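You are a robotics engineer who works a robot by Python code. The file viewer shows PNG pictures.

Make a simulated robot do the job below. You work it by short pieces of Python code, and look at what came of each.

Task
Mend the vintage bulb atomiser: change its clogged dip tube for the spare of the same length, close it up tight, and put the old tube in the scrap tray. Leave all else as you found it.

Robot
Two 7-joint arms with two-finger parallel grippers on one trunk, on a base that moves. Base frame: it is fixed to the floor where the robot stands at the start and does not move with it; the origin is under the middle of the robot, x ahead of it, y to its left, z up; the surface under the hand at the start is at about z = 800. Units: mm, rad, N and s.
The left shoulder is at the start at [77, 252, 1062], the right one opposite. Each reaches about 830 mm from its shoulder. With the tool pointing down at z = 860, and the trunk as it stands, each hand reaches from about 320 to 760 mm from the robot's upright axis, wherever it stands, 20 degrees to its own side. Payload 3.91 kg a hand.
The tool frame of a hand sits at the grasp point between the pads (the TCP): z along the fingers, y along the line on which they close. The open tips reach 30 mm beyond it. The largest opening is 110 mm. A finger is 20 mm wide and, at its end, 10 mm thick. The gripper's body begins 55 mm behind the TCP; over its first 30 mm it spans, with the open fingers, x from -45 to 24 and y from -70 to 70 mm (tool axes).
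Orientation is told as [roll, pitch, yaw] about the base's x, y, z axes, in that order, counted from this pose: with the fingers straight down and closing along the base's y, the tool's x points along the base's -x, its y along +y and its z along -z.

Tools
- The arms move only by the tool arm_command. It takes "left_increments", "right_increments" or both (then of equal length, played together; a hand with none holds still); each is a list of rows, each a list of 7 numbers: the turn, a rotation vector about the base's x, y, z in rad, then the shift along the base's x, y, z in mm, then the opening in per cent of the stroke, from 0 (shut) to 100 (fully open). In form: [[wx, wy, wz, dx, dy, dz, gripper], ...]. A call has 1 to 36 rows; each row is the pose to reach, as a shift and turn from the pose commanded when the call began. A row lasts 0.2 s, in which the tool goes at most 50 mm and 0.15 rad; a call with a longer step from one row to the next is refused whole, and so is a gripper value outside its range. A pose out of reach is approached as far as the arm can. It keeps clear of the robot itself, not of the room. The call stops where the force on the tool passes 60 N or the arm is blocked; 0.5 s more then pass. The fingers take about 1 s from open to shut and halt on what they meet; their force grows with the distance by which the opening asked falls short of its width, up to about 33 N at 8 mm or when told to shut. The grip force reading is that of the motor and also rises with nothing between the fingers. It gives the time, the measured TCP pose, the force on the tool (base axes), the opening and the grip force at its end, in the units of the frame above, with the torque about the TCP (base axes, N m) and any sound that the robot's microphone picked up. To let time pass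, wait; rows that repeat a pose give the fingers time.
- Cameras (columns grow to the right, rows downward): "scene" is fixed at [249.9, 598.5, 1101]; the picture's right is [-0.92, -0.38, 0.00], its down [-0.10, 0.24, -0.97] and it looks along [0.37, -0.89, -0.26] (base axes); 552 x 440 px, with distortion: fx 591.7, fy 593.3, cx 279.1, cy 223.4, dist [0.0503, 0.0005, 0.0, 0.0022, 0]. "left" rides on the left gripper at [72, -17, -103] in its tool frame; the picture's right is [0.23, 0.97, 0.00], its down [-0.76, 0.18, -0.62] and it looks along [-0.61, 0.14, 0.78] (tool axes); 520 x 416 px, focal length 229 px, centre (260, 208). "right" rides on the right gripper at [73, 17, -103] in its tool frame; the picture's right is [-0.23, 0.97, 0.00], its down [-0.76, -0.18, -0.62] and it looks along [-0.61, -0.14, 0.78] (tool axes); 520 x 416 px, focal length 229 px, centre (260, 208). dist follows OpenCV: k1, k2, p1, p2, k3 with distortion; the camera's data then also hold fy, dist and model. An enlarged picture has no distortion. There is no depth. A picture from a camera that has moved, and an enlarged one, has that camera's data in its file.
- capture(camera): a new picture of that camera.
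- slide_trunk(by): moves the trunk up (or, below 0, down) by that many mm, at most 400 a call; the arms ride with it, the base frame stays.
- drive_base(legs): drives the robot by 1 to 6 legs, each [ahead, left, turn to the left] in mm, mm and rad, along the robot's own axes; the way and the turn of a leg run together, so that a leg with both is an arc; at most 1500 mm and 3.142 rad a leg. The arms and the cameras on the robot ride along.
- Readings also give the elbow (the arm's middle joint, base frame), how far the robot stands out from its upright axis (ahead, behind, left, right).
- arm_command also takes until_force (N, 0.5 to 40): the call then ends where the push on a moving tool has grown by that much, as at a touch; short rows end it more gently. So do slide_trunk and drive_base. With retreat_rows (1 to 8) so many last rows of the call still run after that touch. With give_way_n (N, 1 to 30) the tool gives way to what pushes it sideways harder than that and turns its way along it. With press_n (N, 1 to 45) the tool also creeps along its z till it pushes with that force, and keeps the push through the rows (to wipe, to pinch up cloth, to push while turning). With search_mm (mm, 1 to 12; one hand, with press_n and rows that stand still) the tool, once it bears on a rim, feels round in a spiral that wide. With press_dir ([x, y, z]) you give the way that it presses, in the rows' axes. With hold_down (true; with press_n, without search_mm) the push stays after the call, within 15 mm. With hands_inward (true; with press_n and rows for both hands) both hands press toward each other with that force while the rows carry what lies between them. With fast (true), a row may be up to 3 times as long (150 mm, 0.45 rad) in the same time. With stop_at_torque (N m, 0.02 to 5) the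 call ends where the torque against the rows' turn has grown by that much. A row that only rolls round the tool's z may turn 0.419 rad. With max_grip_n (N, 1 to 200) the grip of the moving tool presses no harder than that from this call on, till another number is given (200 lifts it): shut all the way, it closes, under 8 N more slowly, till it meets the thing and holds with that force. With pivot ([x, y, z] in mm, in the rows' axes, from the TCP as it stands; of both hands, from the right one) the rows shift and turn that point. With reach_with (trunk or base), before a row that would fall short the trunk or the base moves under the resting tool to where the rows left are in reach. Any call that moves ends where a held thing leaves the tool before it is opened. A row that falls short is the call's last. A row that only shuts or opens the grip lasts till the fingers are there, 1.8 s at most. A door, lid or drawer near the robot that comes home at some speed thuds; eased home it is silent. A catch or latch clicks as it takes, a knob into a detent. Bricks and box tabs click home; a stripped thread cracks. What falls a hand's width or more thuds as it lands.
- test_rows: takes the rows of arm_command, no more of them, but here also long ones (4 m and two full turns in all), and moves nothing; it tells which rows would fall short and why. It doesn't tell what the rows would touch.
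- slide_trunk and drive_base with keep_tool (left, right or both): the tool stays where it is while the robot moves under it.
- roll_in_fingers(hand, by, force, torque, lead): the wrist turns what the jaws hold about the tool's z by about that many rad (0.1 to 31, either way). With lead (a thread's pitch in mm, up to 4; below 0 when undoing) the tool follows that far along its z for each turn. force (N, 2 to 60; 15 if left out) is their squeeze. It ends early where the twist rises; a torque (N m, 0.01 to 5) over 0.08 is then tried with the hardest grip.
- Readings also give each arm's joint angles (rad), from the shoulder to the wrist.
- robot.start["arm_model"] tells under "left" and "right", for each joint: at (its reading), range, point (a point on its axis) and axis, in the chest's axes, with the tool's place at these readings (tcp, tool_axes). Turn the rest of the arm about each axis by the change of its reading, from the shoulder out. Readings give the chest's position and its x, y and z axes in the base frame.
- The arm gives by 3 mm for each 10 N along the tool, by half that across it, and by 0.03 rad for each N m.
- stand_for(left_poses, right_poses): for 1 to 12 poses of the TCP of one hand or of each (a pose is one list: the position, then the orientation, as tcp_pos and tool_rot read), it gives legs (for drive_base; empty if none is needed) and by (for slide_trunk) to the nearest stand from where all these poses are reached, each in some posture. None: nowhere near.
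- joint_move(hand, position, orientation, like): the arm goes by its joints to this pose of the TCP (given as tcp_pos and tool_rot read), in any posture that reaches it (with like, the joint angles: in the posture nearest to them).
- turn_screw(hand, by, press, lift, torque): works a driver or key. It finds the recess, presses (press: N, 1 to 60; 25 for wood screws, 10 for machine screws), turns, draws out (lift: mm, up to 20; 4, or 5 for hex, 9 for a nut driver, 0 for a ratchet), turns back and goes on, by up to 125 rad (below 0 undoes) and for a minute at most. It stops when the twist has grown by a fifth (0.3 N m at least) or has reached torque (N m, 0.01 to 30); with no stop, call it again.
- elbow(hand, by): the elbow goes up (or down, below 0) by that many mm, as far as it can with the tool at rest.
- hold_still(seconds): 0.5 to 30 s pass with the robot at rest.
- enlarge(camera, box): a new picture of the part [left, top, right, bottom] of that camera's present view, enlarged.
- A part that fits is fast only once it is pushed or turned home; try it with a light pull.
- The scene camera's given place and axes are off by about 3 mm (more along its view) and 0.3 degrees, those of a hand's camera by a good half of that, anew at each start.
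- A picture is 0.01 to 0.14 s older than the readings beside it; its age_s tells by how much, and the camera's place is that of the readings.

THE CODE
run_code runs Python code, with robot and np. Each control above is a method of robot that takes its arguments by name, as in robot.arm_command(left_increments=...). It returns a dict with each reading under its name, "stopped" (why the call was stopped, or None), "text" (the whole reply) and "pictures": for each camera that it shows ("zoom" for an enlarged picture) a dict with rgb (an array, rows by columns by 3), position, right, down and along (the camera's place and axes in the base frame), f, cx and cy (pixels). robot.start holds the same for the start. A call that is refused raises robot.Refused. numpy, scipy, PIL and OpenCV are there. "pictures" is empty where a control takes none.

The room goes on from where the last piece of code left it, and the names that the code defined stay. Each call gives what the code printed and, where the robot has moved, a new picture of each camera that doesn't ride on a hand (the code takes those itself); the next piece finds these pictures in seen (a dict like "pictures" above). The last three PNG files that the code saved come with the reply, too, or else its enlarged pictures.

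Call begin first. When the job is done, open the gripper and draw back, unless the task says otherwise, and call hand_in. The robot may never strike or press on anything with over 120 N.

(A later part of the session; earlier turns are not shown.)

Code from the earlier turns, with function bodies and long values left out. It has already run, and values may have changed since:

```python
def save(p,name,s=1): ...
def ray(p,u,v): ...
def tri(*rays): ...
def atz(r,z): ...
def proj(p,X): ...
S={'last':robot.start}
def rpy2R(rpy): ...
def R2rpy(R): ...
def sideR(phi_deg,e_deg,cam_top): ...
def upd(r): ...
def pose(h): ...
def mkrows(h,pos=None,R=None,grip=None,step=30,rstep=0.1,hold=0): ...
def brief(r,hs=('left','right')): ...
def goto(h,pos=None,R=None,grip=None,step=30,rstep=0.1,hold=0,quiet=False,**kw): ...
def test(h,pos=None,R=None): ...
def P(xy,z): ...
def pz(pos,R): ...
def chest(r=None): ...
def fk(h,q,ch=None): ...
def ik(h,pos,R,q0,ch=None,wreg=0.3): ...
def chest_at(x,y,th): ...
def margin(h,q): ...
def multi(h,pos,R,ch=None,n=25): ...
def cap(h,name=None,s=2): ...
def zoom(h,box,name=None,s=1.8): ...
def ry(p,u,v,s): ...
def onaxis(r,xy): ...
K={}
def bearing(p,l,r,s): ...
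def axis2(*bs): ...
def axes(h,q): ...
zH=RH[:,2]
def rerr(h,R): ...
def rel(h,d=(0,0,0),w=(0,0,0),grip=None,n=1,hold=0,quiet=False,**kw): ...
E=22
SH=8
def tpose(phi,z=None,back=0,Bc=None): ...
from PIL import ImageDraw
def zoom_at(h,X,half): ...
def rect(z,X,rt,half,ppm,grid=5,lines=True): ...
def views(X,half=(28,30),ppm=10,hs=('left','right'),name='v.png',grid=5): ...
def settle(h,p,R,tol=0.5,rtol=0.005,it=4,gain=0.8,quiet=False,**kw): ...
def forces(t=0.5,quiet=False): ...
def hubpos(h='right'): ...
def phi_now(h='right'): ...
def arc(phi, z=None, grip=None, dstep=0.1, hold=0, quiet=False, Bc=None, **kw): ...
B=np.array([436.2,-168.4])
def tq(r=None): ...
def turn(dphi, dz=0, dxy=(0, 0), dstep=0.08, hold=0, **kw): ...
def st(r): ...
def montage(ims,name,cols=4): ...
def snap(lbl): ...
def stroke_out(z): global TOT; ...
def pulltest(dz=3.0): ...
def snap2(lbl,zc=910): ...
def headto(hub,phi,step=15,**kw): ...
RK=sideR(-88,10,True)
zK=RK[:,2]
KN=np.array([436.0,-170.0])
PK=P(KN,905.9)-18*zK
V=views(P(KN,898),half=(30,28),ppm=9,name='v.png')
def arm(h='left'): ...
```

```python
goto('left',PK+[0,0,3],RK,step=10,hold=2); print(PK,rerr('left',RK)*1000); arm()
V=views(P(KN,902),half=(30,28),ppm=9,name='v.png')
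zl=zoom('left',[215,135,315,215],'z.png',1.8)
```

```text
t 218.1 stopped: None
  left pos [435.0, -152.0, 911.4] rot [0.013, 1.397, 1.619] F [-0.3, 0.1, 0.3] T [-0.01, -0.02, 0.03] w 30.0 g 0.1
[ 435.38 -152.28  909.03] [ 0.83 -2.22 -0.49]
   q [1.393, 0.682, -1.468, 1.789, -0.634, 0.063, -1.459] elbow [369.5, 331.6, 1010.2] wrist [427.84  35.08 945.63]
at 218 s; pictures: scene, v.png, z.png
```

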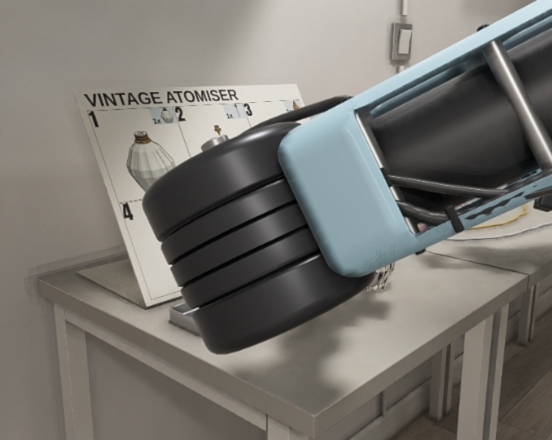

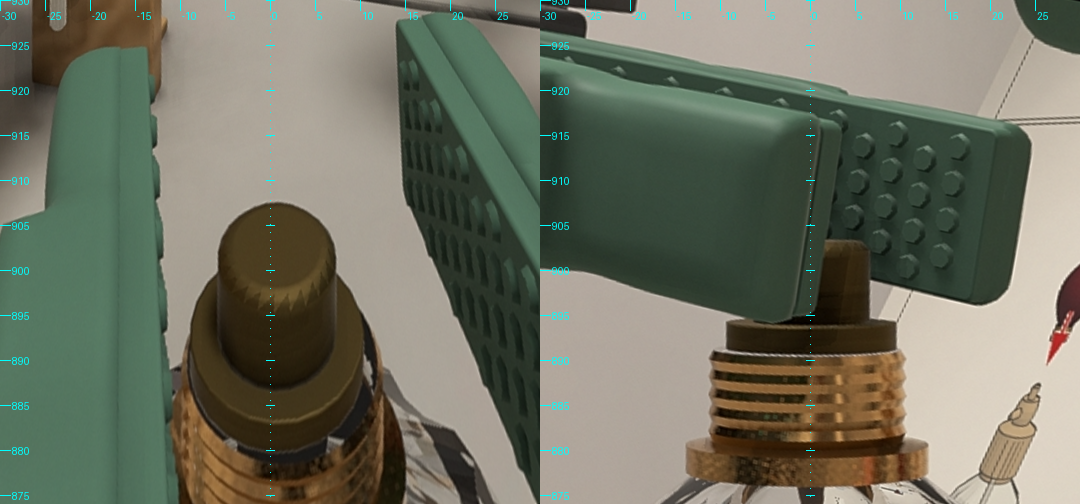

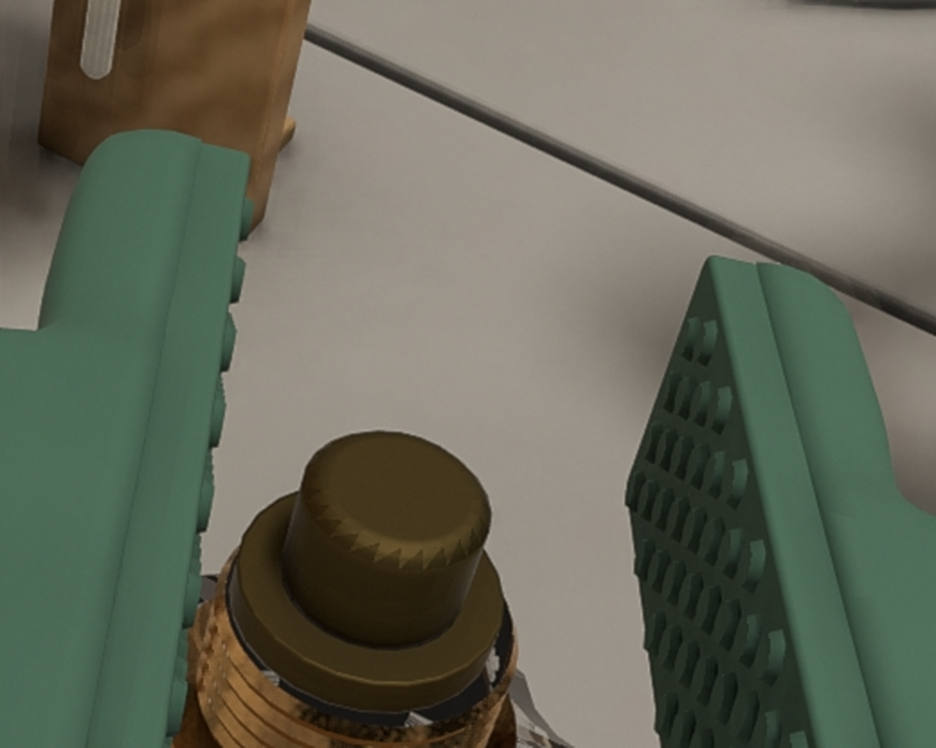

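```python
def intool(h,r_,axis,val):
    p,R=pose(h); o=R.T@(r_[0]-p); d=R.T@r_[1]; return o+d*(val-o[axis])/d[axis]
a=intool('left',ry(zl,249,153,1.8),0,10); b=intool('left',ry(zl,711,257,1.8),0,10); c=intool('left',ry(zl,627,497,1.8),0,-10)
print(a,b,c)
k=atz(ry(zl,397,490,1.8),903.2); p,R=pose('left'); print(k,R.T@(k-p))
```

```text
[ 10.   -13.62  31.99] [10.   18.58 31.33] [-10.    18.5   30.96]
[ 435.56 -169.18  903.2 ] [-5.1   0.03 18.35]
at 218 s; pictures: none, as the robot has not moved
```

```python
CAMOFF=np.array([0,2.5,1.4])
rel('left',(2.2,0,-1.4),hold=2)
rel('left',grip=16,hold=2)
V=views(P(KN,902),half=(30,22),ppm=9,name='v0.png')
rel('left',grip=8,hold=3); forces()
V=views(P(KN,902),half=(30,22),ppm=9,name='v1.png')
```

```text
t 218.8 stopped: None
  left pos [435.8, -151.3, 909.9] rot [0.017, 1.394, 1.62] F [-0.5, 0.8, -0.4] T [0.02, 0.01, -0.03] w 30.0 g 0.0
t 219.8 stopped: None
  left pos [435.9, -151.3, 909.9] rot [0.015, 1.394, 1.62] F [-0.2, 0.0, -0.2] T [0.0, -0.02, 0.02] w 18.0 g 0.0
t 221.2 stopped: None
  left pos [435.8, -151.4, 909.9] rot [0.017, 1.394, 1.619] F [0.3, -0.5, 1.0] T [0.0, 0.01, 0.0] w 12.3 g 13.6
   left pos [435.8, -151.4, 909.9] F [-0.53  0.04  0.04] T [-0.01, 0.0, -0.03] w 12.3
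   right pos [342.8, -279.9, 938.8] F [-0.38  0.29 -0.89] T [0.01, -0.02, -0.03] w 29.6
at 222 s; pictures: scene, v0.png, v1.png
```

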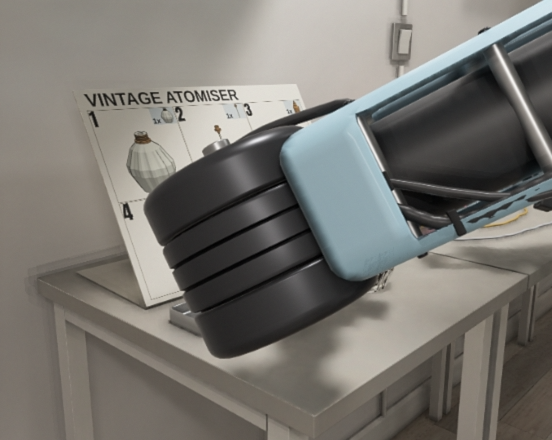

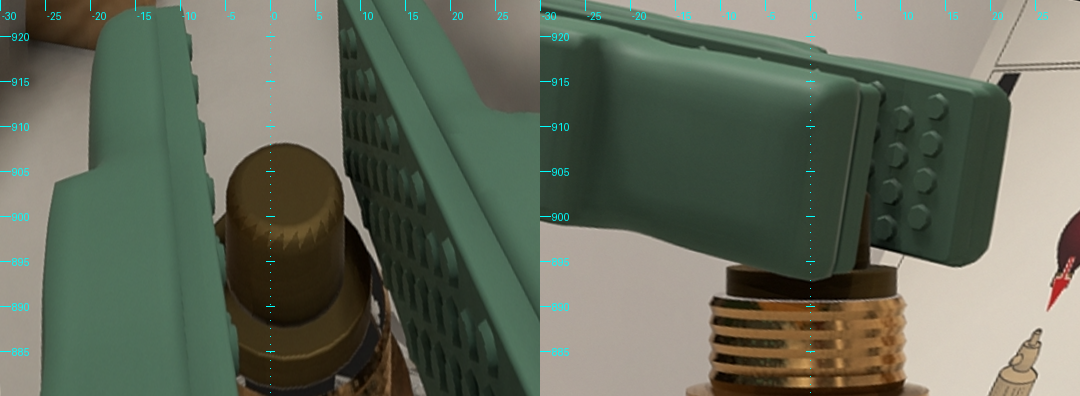

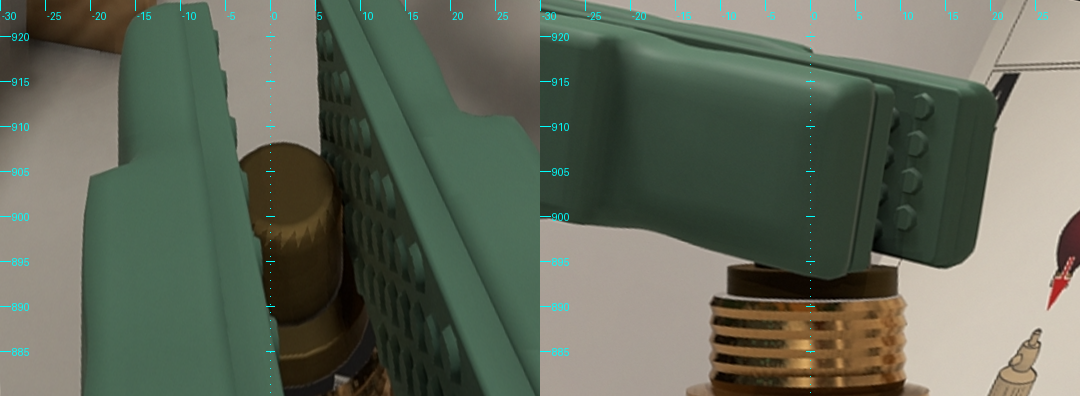

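```python
ims=[]
def snap3(lbl,zc=895,X=None,half=(24,36),ppm=6):
    im=views(P(KN if X is None else X,zc),half=half,ppm=ppm,hs=('right',),name=None)['im']; ImageDraw.Draw(im).text((110,im.height-14),lbl,fill=(255,255,0)); return im
for d in (3,5,10):
    r=rel('left',(0,0,d),n=2,hold=1); ims.append(snap3(str(d),900))
    if np.linalg.norm(r['left_contact_force'])>2.5: break
montage(ims,'m.png')
```

```text
t 222.4 stopped: None
  left pos [437.1, -151.0, 912.1] rot [0.016, 1.394, 1.619] F [0.8, -0.3, -0.1] T [0.01, 0.0, 0.02] w 12.3 g 13.7
t 223.2 stopped: None
  left pos [437.8, -151.1, 918.8] rot [0.014, 1.394, 1.619] F [-0.8, -0.6, 0.6] T [-0.05, 0.0, 0.03] w 12.3 g 13.2
t 224.0 stopped: None
  left pos [435.8, -151.7, 928.3] rot [0.016, 1.394, 1.619] F [0.5, -0.4, -1.1] T [-0.02, -0.02, 0.01] w 12.3 g 13.6
at 224 s; pictures: scene, m.png
```

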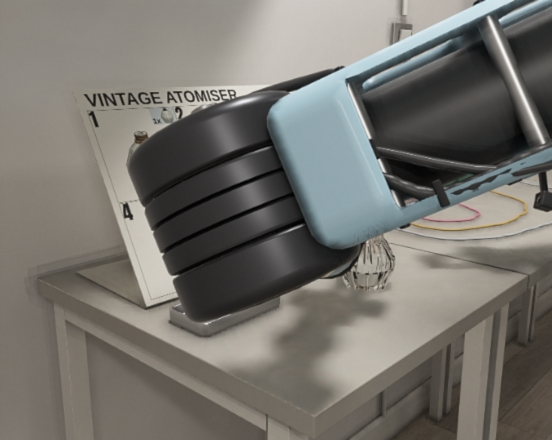

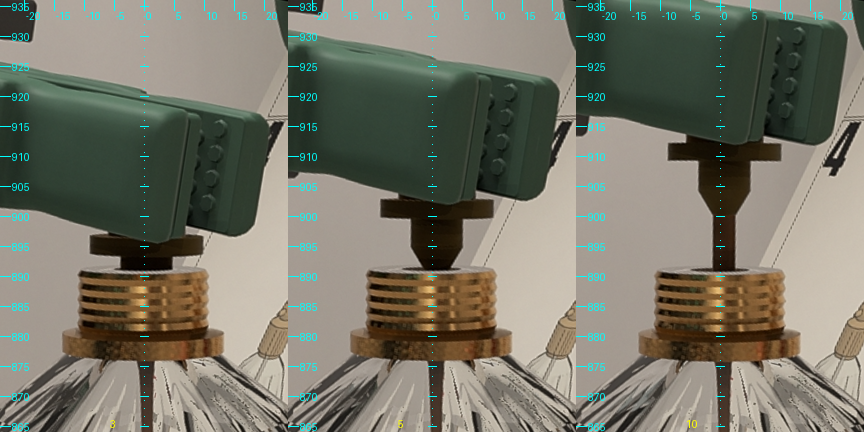

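```python
r=rel('left',(0,0,40),n=6,hold=0)
r=rel('left',(0,0,37),n=6,hold=2); arm()
pr=cap('right','r.png')
V=views(P(KN,945),half=(30,65),ppm=7,hs=('right',),name='v.png')
pl=cap('left','l.png')
```

```text
t 225.6 stopped: None
  left pos [438.3, -151.7, 967.1] rot [0.016, 1.394, 1.619] F [-0.6, 0.2, -0.7] T [0.01, 0.0, 0.03] w 12.3 g 13.5
t 227.2 stopped: None
  left pos [435.8, -150.7, 1004.4] rot [0.018, 1.396, 1.622] F [0.8, 0.1, -0.4] T [0.0, -0.01, 0.0] w 12.3 g 13.4
   q [1.768, 0.738, -1.689, 1.937, -0.511, -0.044, -1.3] elbow [404.4, 338.3, 1103.7] wrist [ 430.57   35.64 1037.79]
at 227 s; pictures: scene, r.png, v.png, l.png
```

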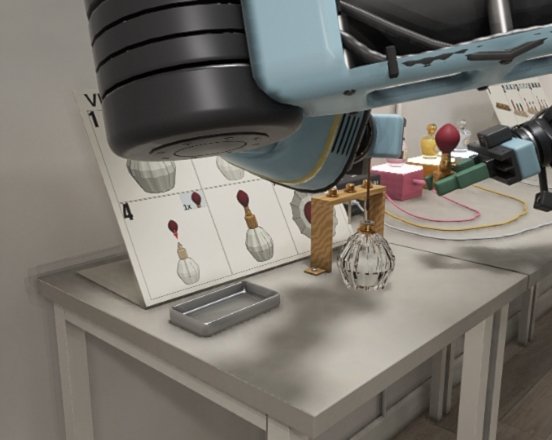

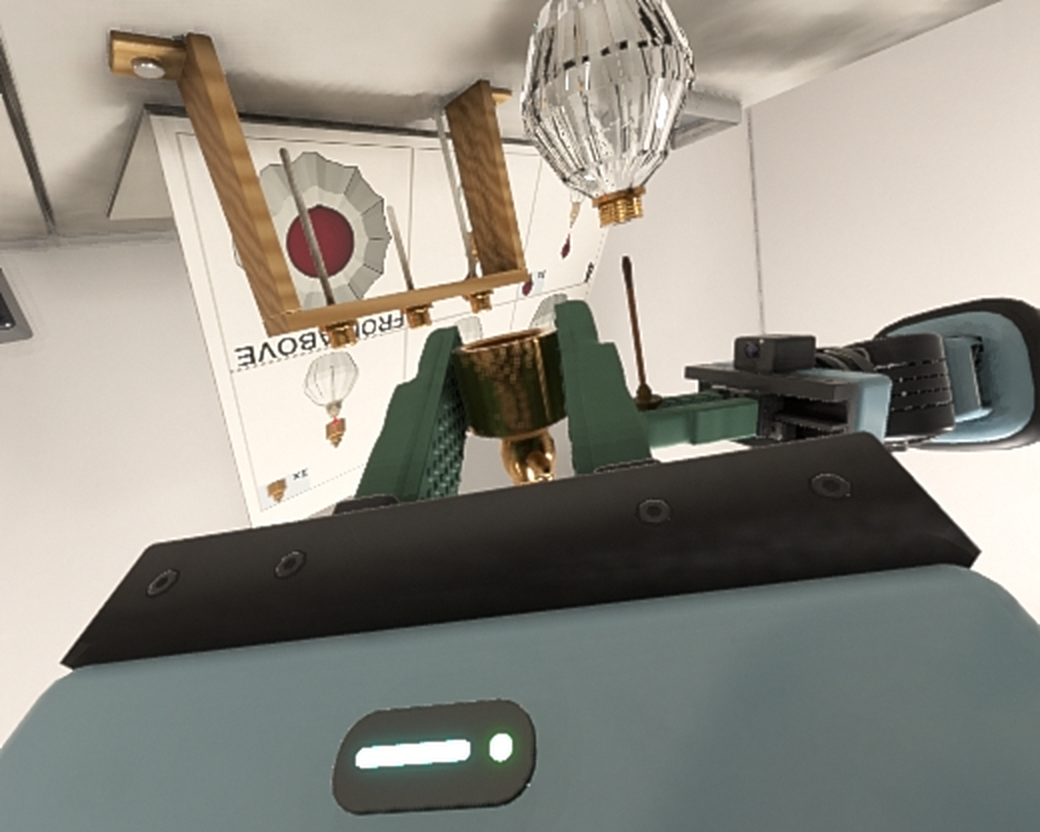

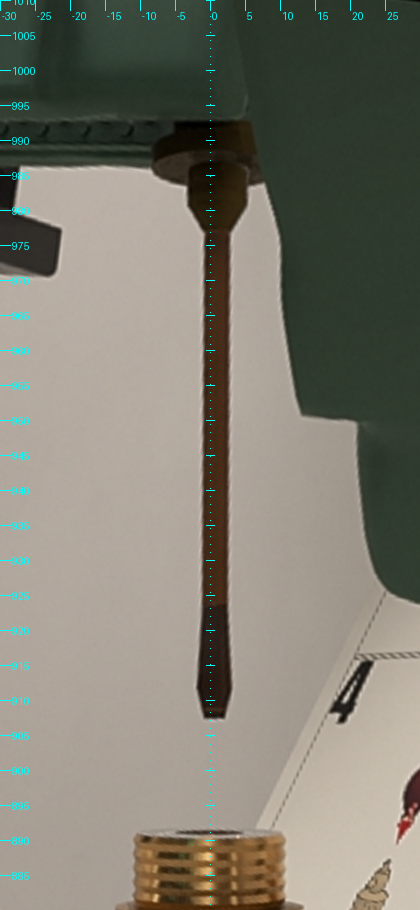

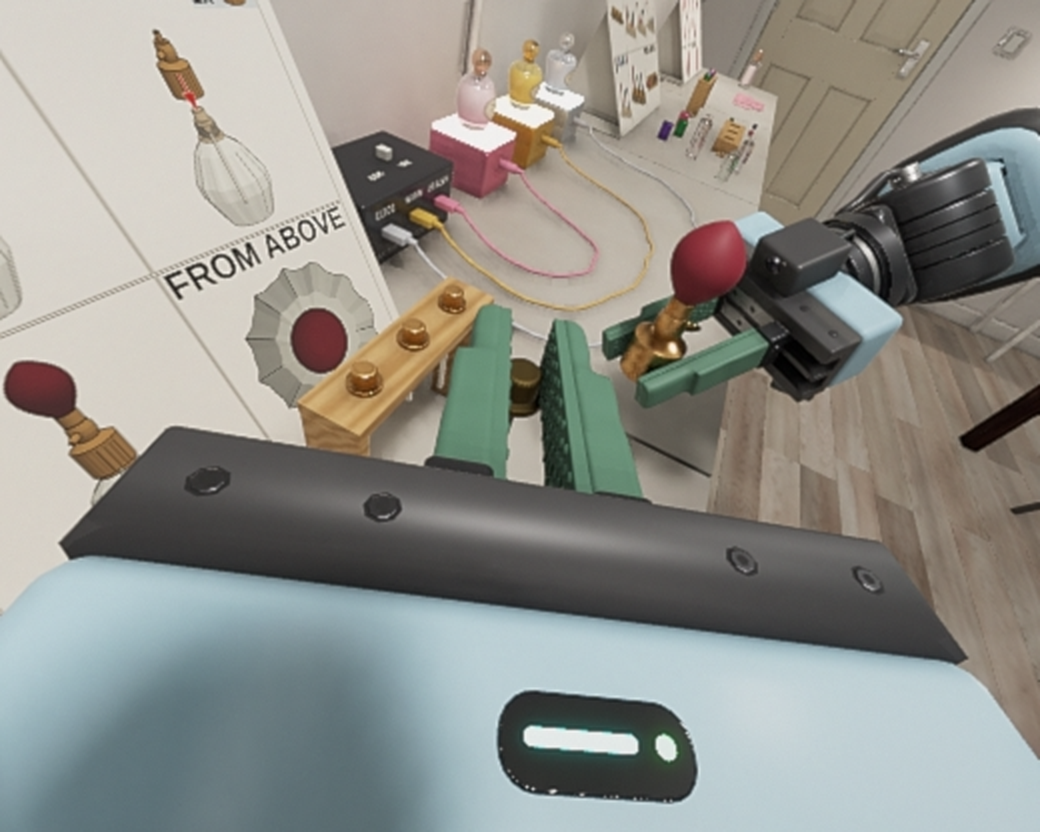

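```python
RT=sideR(-110.5,95,True)
test('left',[540,-40,950],RT)
r=goto('left',[470,-80,1010],RK,step=20)
r=goto('left',[545,-40,930],RT,step=20,rstep=0.08,hold=2); arm()
pl=cap('left','l.png')
zs=zoom('scene',[155,220,310,344],'z.png',1.8)
```

```text
every row is in reach
t 228.6 stopped: None
  left pos [471.0, -81.9, 1010.2] rot [0.018, 1.396, 1.622] F [-0.4, -0.1, -0.1] T [0.04, 0.01, -0.02] w 12.3 g 13.1
t 233.2 stopped: None
  left pos [545.2, -39.6, 930.9] rot [-0.002, -0.082, 1.213] F [-0.2, 0.2, -0.2] T [0.0, -0.01, -0.02] w 12.3 g 13.0
   q [2.323, 0.307, -2.231, 1.381, -1.182, 1.178, -0.691] elbow [415.2, 200.8, 1244.1] wrist [ 538.96  -53.3  1119.56]
at 233 s; pictures: scene, l.png, z.png
```

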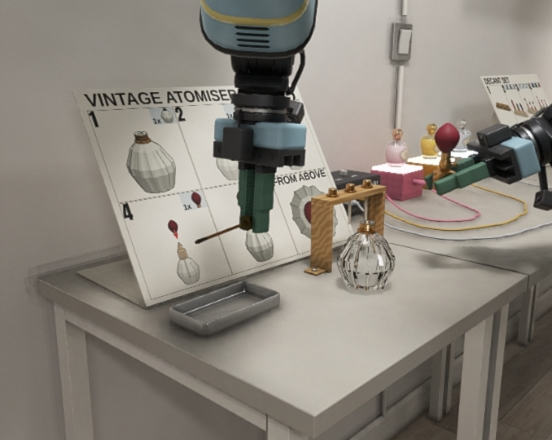

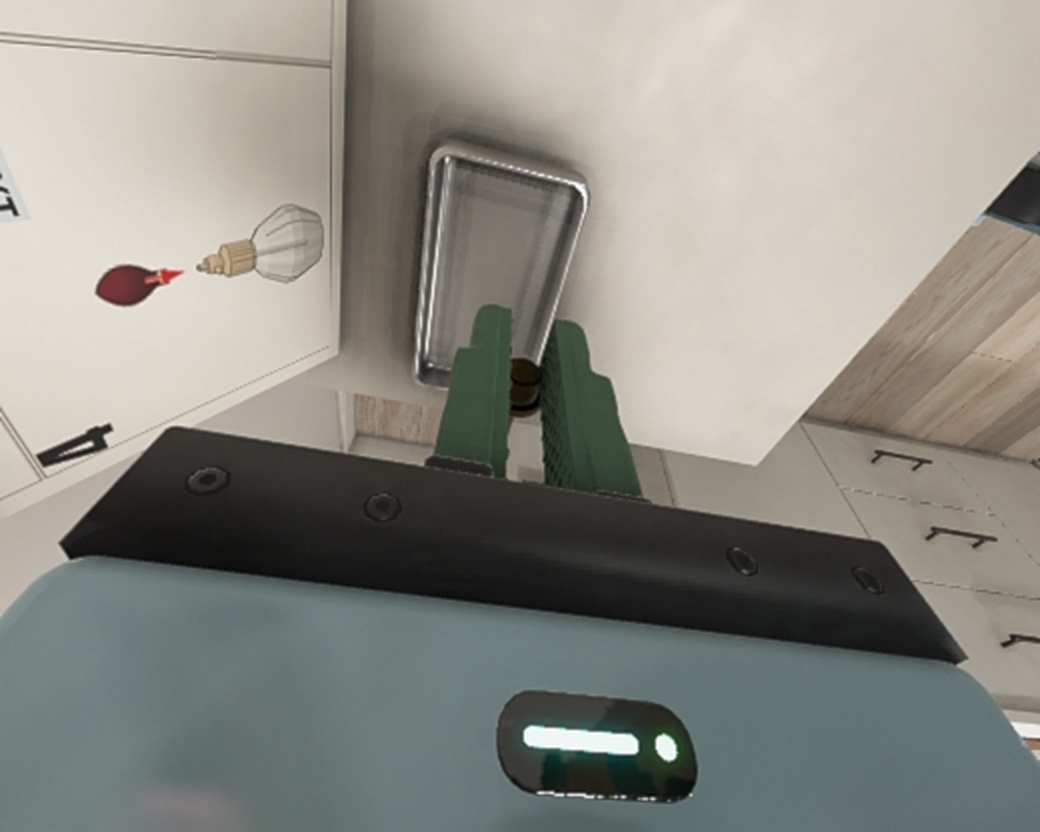

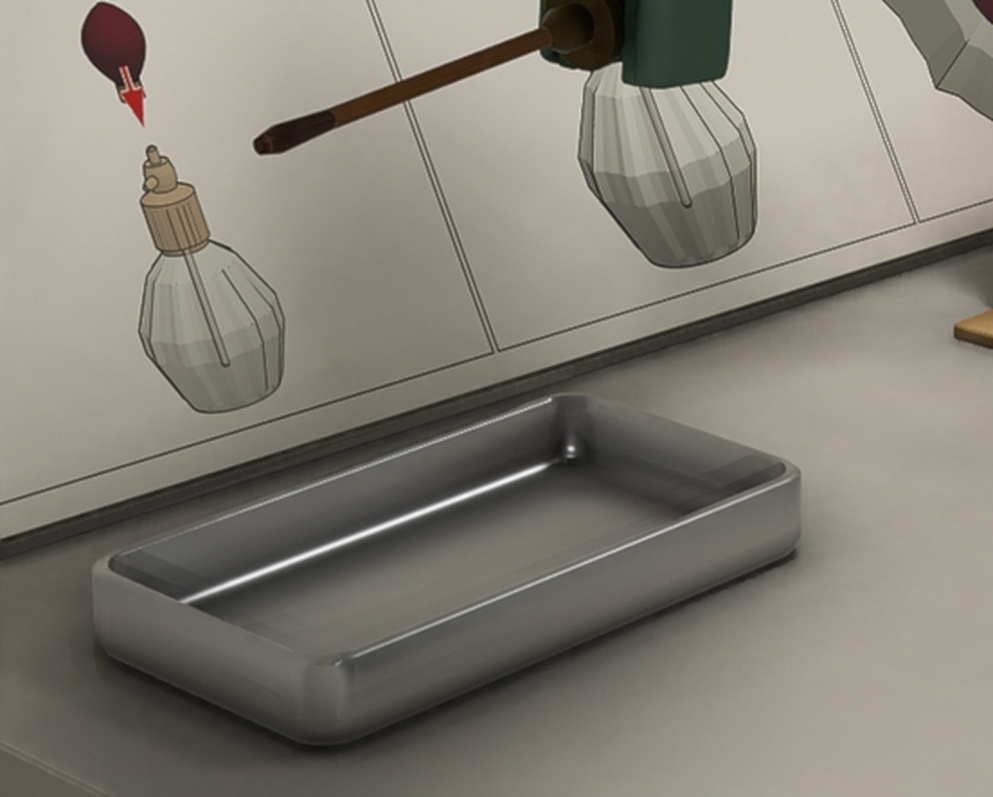

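```python
c1=tri(ry(pl,436,143,2),ry(zs,572,393,1.8)); c2=tri(ry(pl,588,181,2),ry(zs,800,468,1.8)); c3=tri(ry(pl,416,385,2),ry(zs,92,563,1.8))
print(c1,c2,c3)
ctr=(c2[0]+c3[0])/2; ax=c3[0]-c1[0]; print(ctr,np.linalg.norm(ax),np.linalg.norm(c2[0]-c1[0]),np.degrees(np.arctan2(ax[1],ax[0])))
ax[2]=0; ax/=np.linalg.norm(ax)
RT=sideR(np.degrees(np.arctan2(-ax[1],-ax[0])),95,True)
ktop=ctr-43*ax   # knob top
PT=P(ktop,845)-RT@np.array([-3.7,0,17])
r=goto('left',PT,RT,step=15,hold=2)
pl=cap('left','l.png'); zs=zoom('scene',[155,220,310,344],'z.png',1.8)
```

```text
(array([579.63, -79.72, 816.58]), [1.7, 1.7]) (array([518.88, -58.13, 817.29]), [1.5, 1.5]) (array([622.05,  40.62, 818.69]), [0.7, 0.7])
[570.47  -8.76 817.99] 127.61116963373098 64.47471670047607 70.58098291929755
t 234.8 stopped: None
  left pos [553.0, -52.7, 861.6] rot [-0.002, -0.096, 1.233] F [-0.1, 0.2, -0.3] T [0.03, -0.03, 0.02] w 12.3 g 13.0
at 235 s; pictures: scene, l.png, z.png
```

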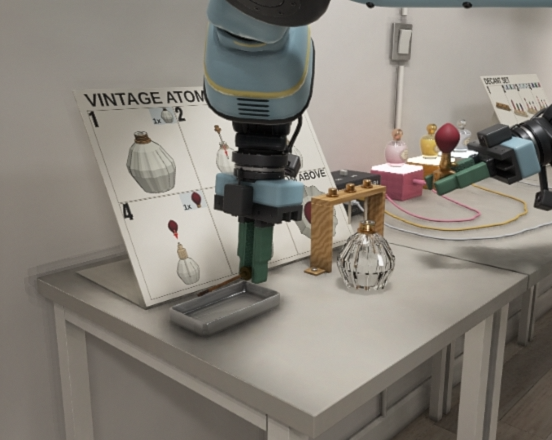

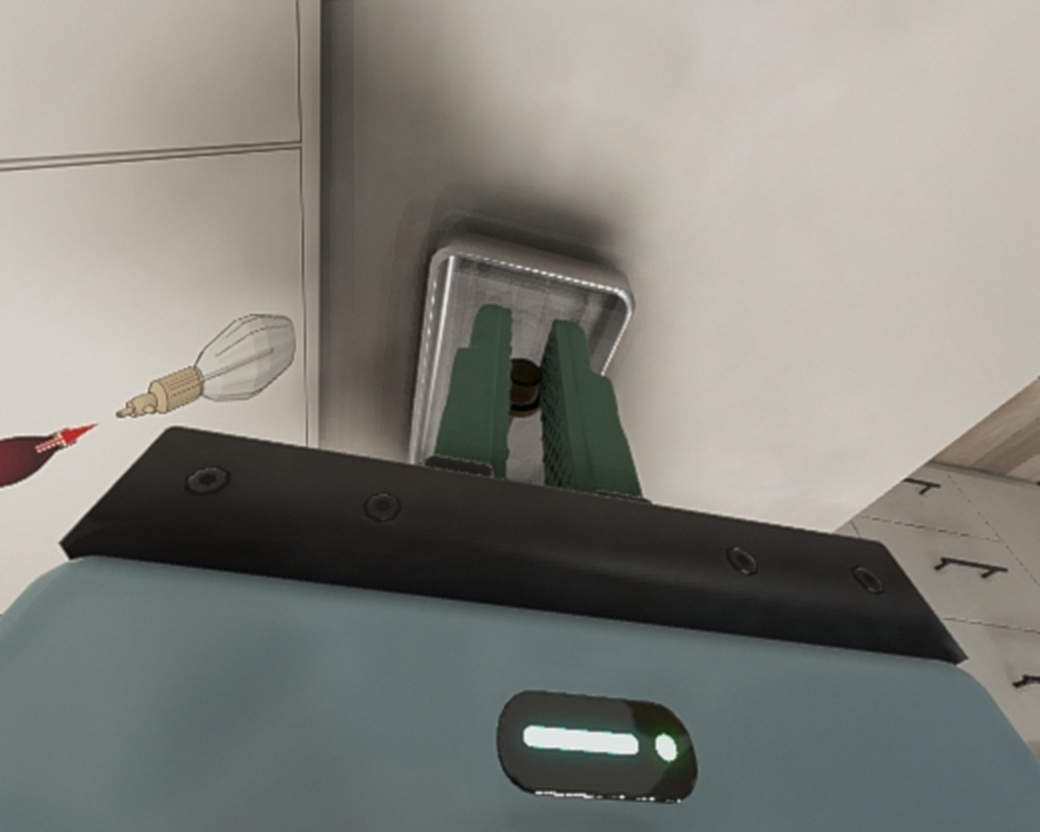

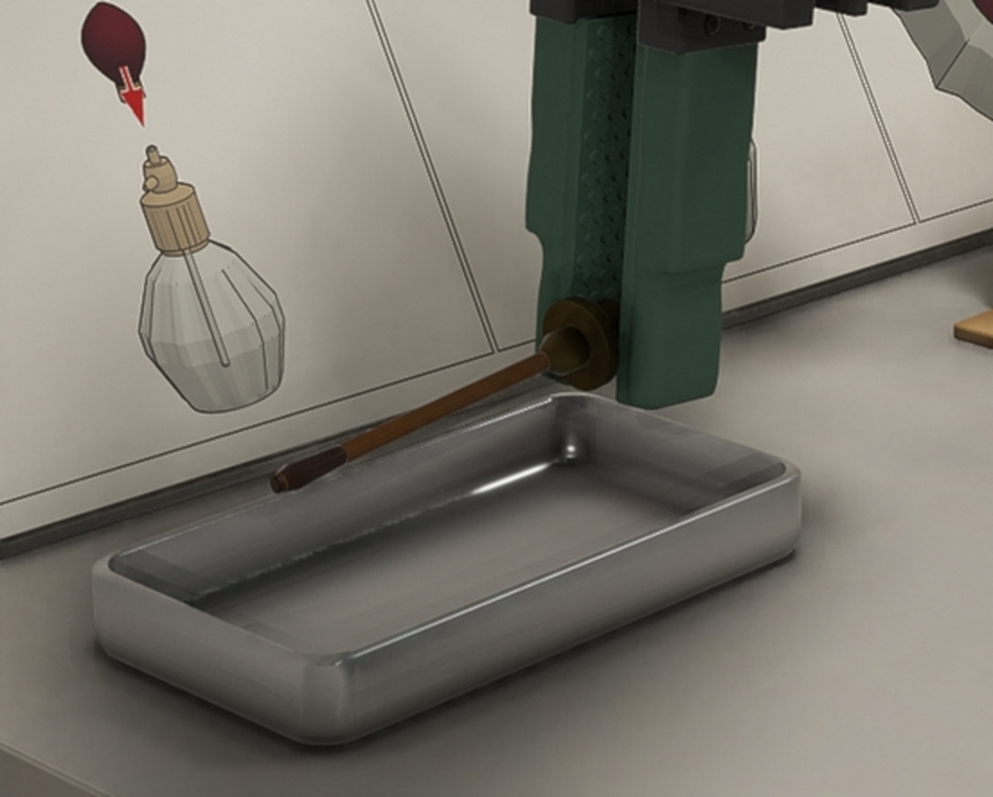

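```python
r=rel('left',5*ax+[0,0,-8],n=2,hold=0)
r=rel('left',(0,0,-18),n=6,hold=1,until_force=3)
zs=zoom('scene',[155,220,310,344],'z0.png',1.6)
r=rel('left',grip=22,hold=2); print([l for l in r['text'].split('\n') if ':' not in l or 'sound' in l])
r=rel('left',(0,0,60),n=5,hold=1)
zs=zoom('scene',[155,220,310,344],'z1.png',1.6); pl=cap('left','l.png')
```

```text
t 235.4 stopped: None
  left pos [555.3, -48.8, 853.8] rot [-0.002, -0.096, 1.233] F [-0.2, 1.5, -0.1] T [0.02, -0.01, 0.03] w 12.3 g 13.6
t 237.0 stopped: None
  left pos [556.4, -48.9, 833.8] rot [-0.002, -0.096, 1.232] F [-0.6, -0.2, 0.6] T [0.0, 0.01, 0.02] w 12.3 g 13.9
t 238.0 stopped: None
  left pos [555.9, -49.1, 833.8] rot [-0.002, -0.096, 1.232] F [0.1, 0.8, 0.7] T [-0.01, 0.01, 0.02] w 23.8 g 0.0
[]
t 239.4 stopped: None
  left pos [555.5, -49.0, 896.1] rot [-0.002, -0.095, 1.232] F [0.4, 0.5, -0.2] T [-0.02, 0.0, 0.0] w 23.8 g 0.0
at 239 s; pictures: scene, z0.png, z1.png, l.png
```

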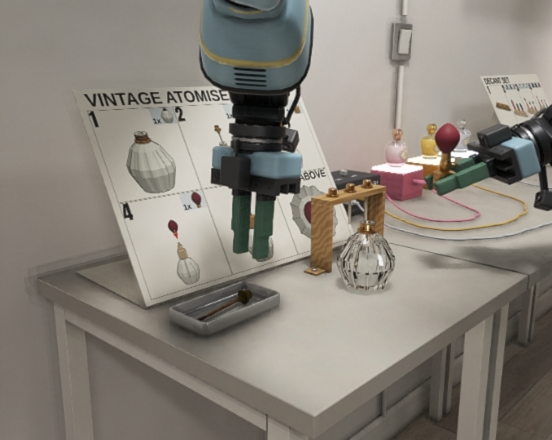

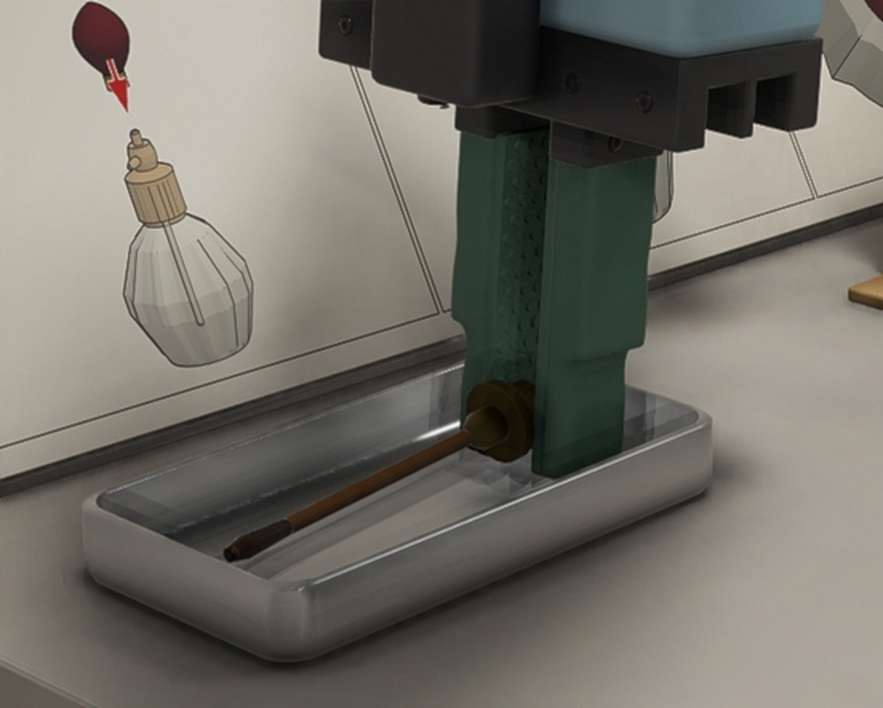

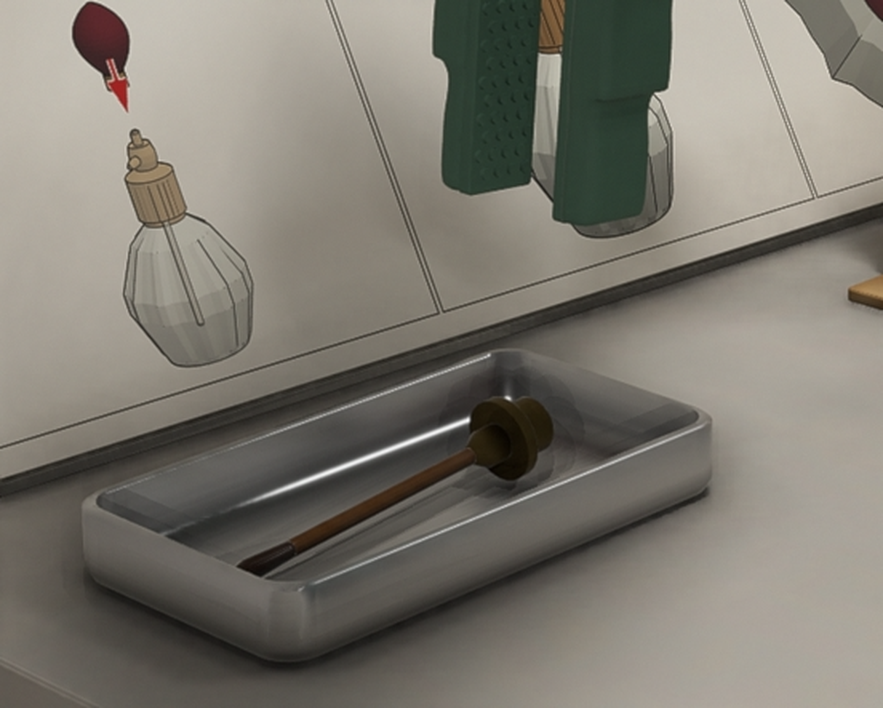

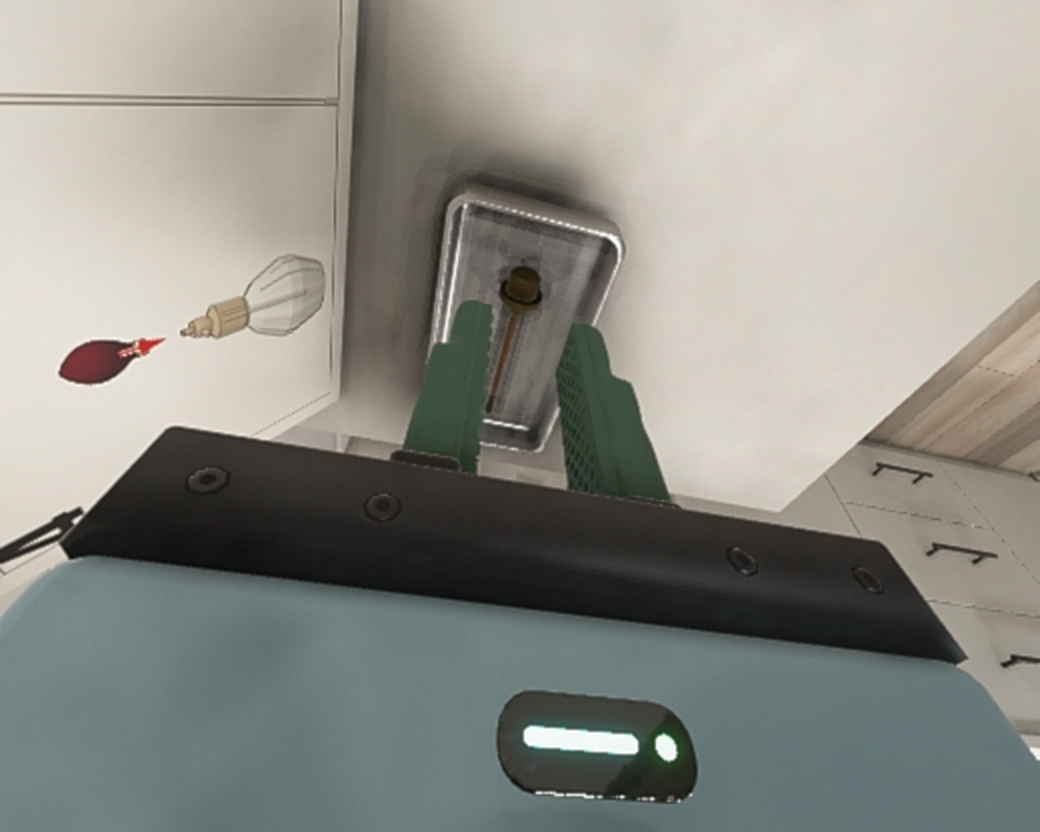

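```python
headto([325,-375,960],42)
RS=sideR(-50,12,True); zS=RS[:,2]
KR=K['R'][:2].copy()
PS=P(KR,923.6)-18*zS
r=goto('left',[500,-60,1020],step=25)
test('left',[420,-170,1020],RS)
r=goto('left',[420,-170,1020],RS,grip=27,step=20,rstep=0.1,hold=1); arm()
test('left',PS,RS)
pl=cap('left','l.png'); pr=cap('right','r.png')
```

```text
t 241.8 stopped: None
  right pos [320.5, -377.3, 965.2] rot [-0.008, -1.193, 0.728] F [-0.4, 0.4, -0.3] T [0.01, -0.02, 0.01] w 29.6 g 32.9
t 243.4 stopped: None
  left pos [501.8, -59.4, 1019.8] rot [-0.002, -0.096, 1.233] F [-0.7, -0.3, -0.9] T [0.01, -0.02, -0.02] w 23.8 g 0.1
left hand would fall short: row 16, 17, 18 (row 16: joint 5 at its end (1 is at the shoulder); short by 5.0 mm and 0.07 rad; another posture of the arm reaches the last pose; with reach_with the robot looks for a place from which the rows are in reach)
t 247.1 stopped: None
  left pos [431.0, -153.8, 1019.1] rot [-0.245, 1.147, 1.903] F [0.2, -0.5, -0.4] T [0.03, 0.01, 0.0] w 30.2 g 0.1
   q [1.777, 0.59, -1.545, 2.192, -2.854, 1.045, 1.169] elbow [419.5, 285.2, 1093.7] wrist [ 333.64  -10.11 1096.18]
left hand would fall short: row 1, 2, 3, 4, 5, 6 (row 1: joint 5 at its end (1 is at the shoulder); short by 25.0 mm and 0.035 rad; another posture of the arm reaches the last pose; with reach_with the robot looks for a place from which the rows are in reach)
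at 247 s; pictures: scene, l.png, r.png
```

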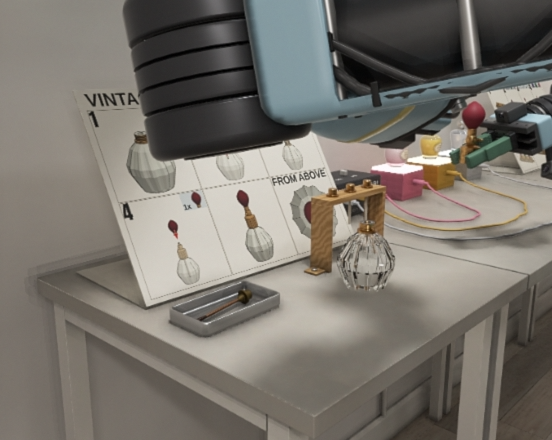

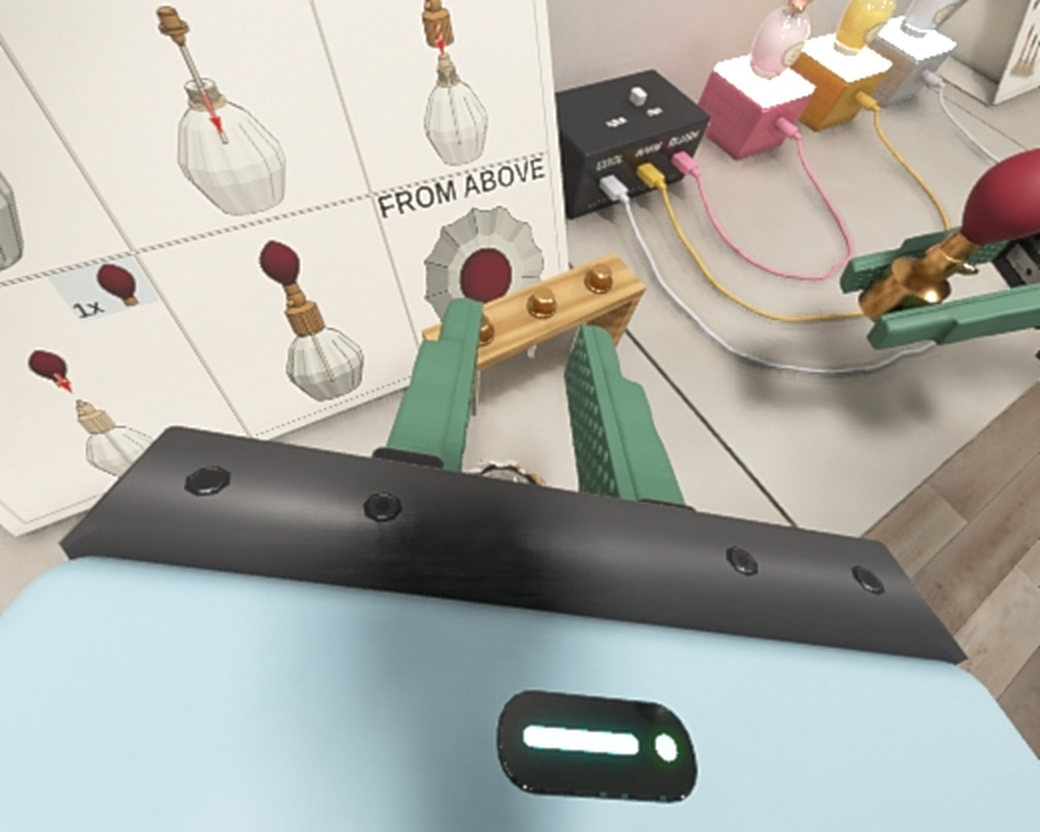

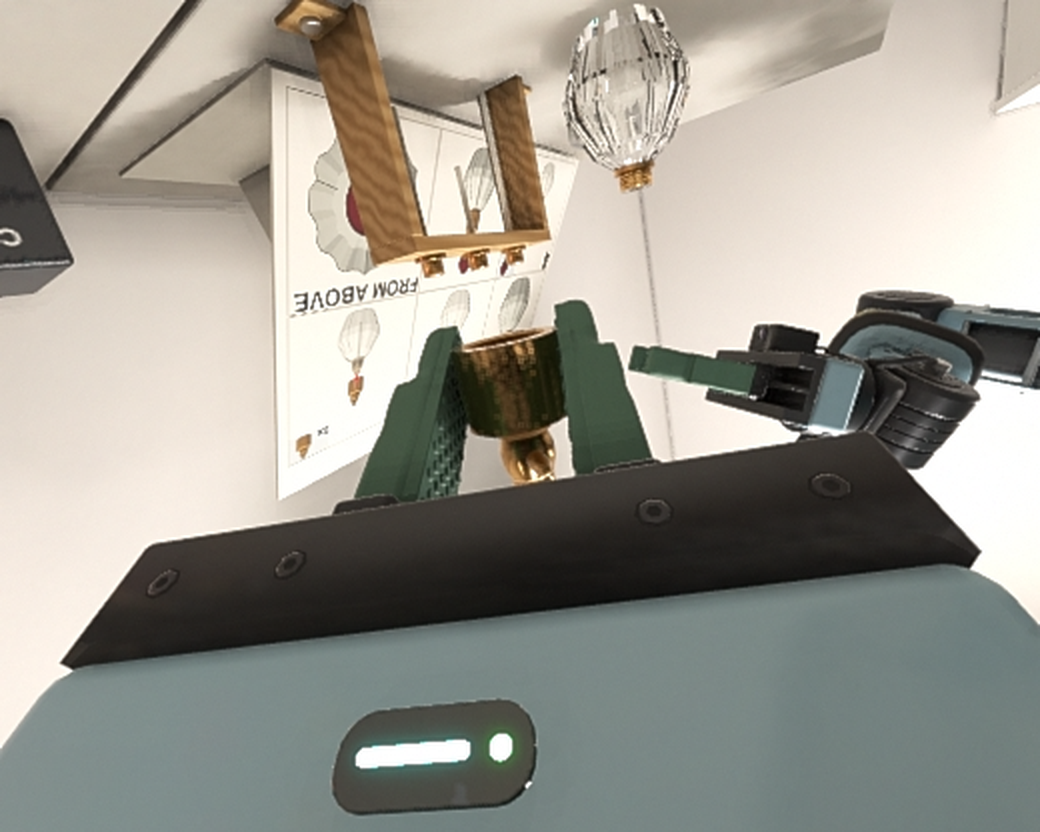

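```python
r=goto('left',[450,-90,1110],sideR(-70,20,True),step=25,hold=1); arm()
q0=np.array([1.7,0.6,-1.6,2.0,0.2,-0.7,-1.9])
for nm,p_,R_ in [('hi',np.array([450,-100,1100.]),sideR(-60,12,True)),('grasp',PS,RS),('lift',PS+[0,0,90],RS),('over',P(KN,1000)-18*zK,sideR(-75,12,True))]:
    q,e=ik('left',p_,R_,q0); print(nm,q,round(e,1),fk('left',q)[2][3])
qh,e=ik('left',np.array([450,-100,1100.]),sideR(-60,12,True),q0)
qa=np.array(S['last']['left_joint angles'])
for s in np.linspace(0,1,6): print(fk('left',qa+(qh-qa)*s)[0])
```

```text
t 248.8 stopped: None
  left pos [450.2, -89.5, 1110.1] rot [-0.001, 1.218, 1.924] F [-0.3, -0.6, -0.5] T [0.02, -0.04, -0.04] w 30.2 g 0.1
   q [2.014, 0.911, -1.517, 2.241, -2.36, 0.602, 0.904] elbow [392.4, 383.5, 1162.2] wrist [ 388.76   77.45 1175.  ]
hi [ 1.85  0.84 -1.47  2.31  0.28 -0.8  -1.87] 0.0 [ 399.68  366.15 1122.82]
grasp [ 1.51  0.13 -1.55  1.54 -0.27 -0.9  -1.67] 0.0 [375.56 145.15 998.26]
lift [ 1.69  0.15 -1.51  1.66 -0.04 -1.   -1.76] 0.0 [ 399.61  143.19 1053.63]
over [ 1.66  0.73 -1.54  2.08  0.09 -0.43 -1.93] 0.0 [ 400.36  334.63 1066.5 ]
[ 450.4   -89.83 1109.48]
[ 374.6  -109.58 1117.77]
[ 344.14 -117.13 1161.39]
[ 369.01 -118.99 1192.77]
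[ 420.18 -115.61 1173.39]
[ 450. -100. 1100.]
at 249 s; pictures: scene
```

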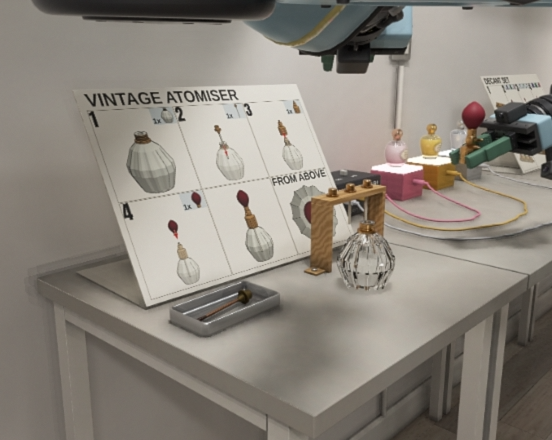

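```python
r=upd(robot.joint_move(hand='left',position=[450,-100,1100],orientation=[float(v) for v in R2rpy(sideR(-60,12,True))],like=[float(v) for v in qh])); brief(r); arm()
t=test('left',PS-45*zS+[0,0,45],RS)
if 'every row' in t['text']:
    r=goto('left',PS-45*zS+[0,0,45],RS,step=20,hold=0); arm()
    r=goto('left',PS-40*zS+[0,0,4],RS,step=12,hold=2); arm()
pl=cap('left','l.png'); pr=cap('right','r.png')
V=views(P(KR,915),half=(30,22),ppm=9,name='v.png'); print(V['left'][1],V['right'][1])
```

```text
t 253.3 stopped: None
  left pos [449.8, -99.4, 1099.7] rot [0.014, 1.361, 2.108] F [0.0, -1.1, 0.0] T [0.02, -0.01, 0.0] w 30.2 g 0.0
  right pos [321.3, -378.8, 964.1] rot [-0.006, -1.188, 0.737] F [-0.2, 0.9, -1.6] T [0.03, -0.02, -0.01] w 29.6 g 33.1
   q [1.829, 0.841, -1.452, 2.306, 0.274, -0.801, -1.876] elbow [398.4, 368.4, 1120.0] wrist [ 356.44   60.76 1139.36]
every row is in reach
t 255.8 stopped: None
  left pos [432.9, -270.4, 982.3] rot [-0.012, 1.36, 2.255] F [-0.1, 0.1, -0.2] T [-0.02, 0.01, -0.01] w 30.2 g 0.1
   q [1.566, 0.216, -1.529, 1.801, -0.159, -1.066, -1.744] elbow [393.6, 172.1, 1023.9] wrist [ 312.86 -128.29 1021.33]
t 257.1 stopped: None
  left pos [437.0, -271.3, 940.4] rot [-0.006, 1.359, 2.26] F [0.4, -0.5, -0.9] T [0.01, 0.0, 0.01] w 30.2 g 0.0
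   q [1.496, 0.211, -1.557, 1.726, -0.26, -0.998, -1.691] elbow [380.6, 170.6, 999.5] wrist [ 316.88 -128.82  979.93]
[-0.84 -0.54  0.  ] [ 0.46 -0.89  0.  ]
at 257 s; pictures: scene, l.png, r.png, v.png
```

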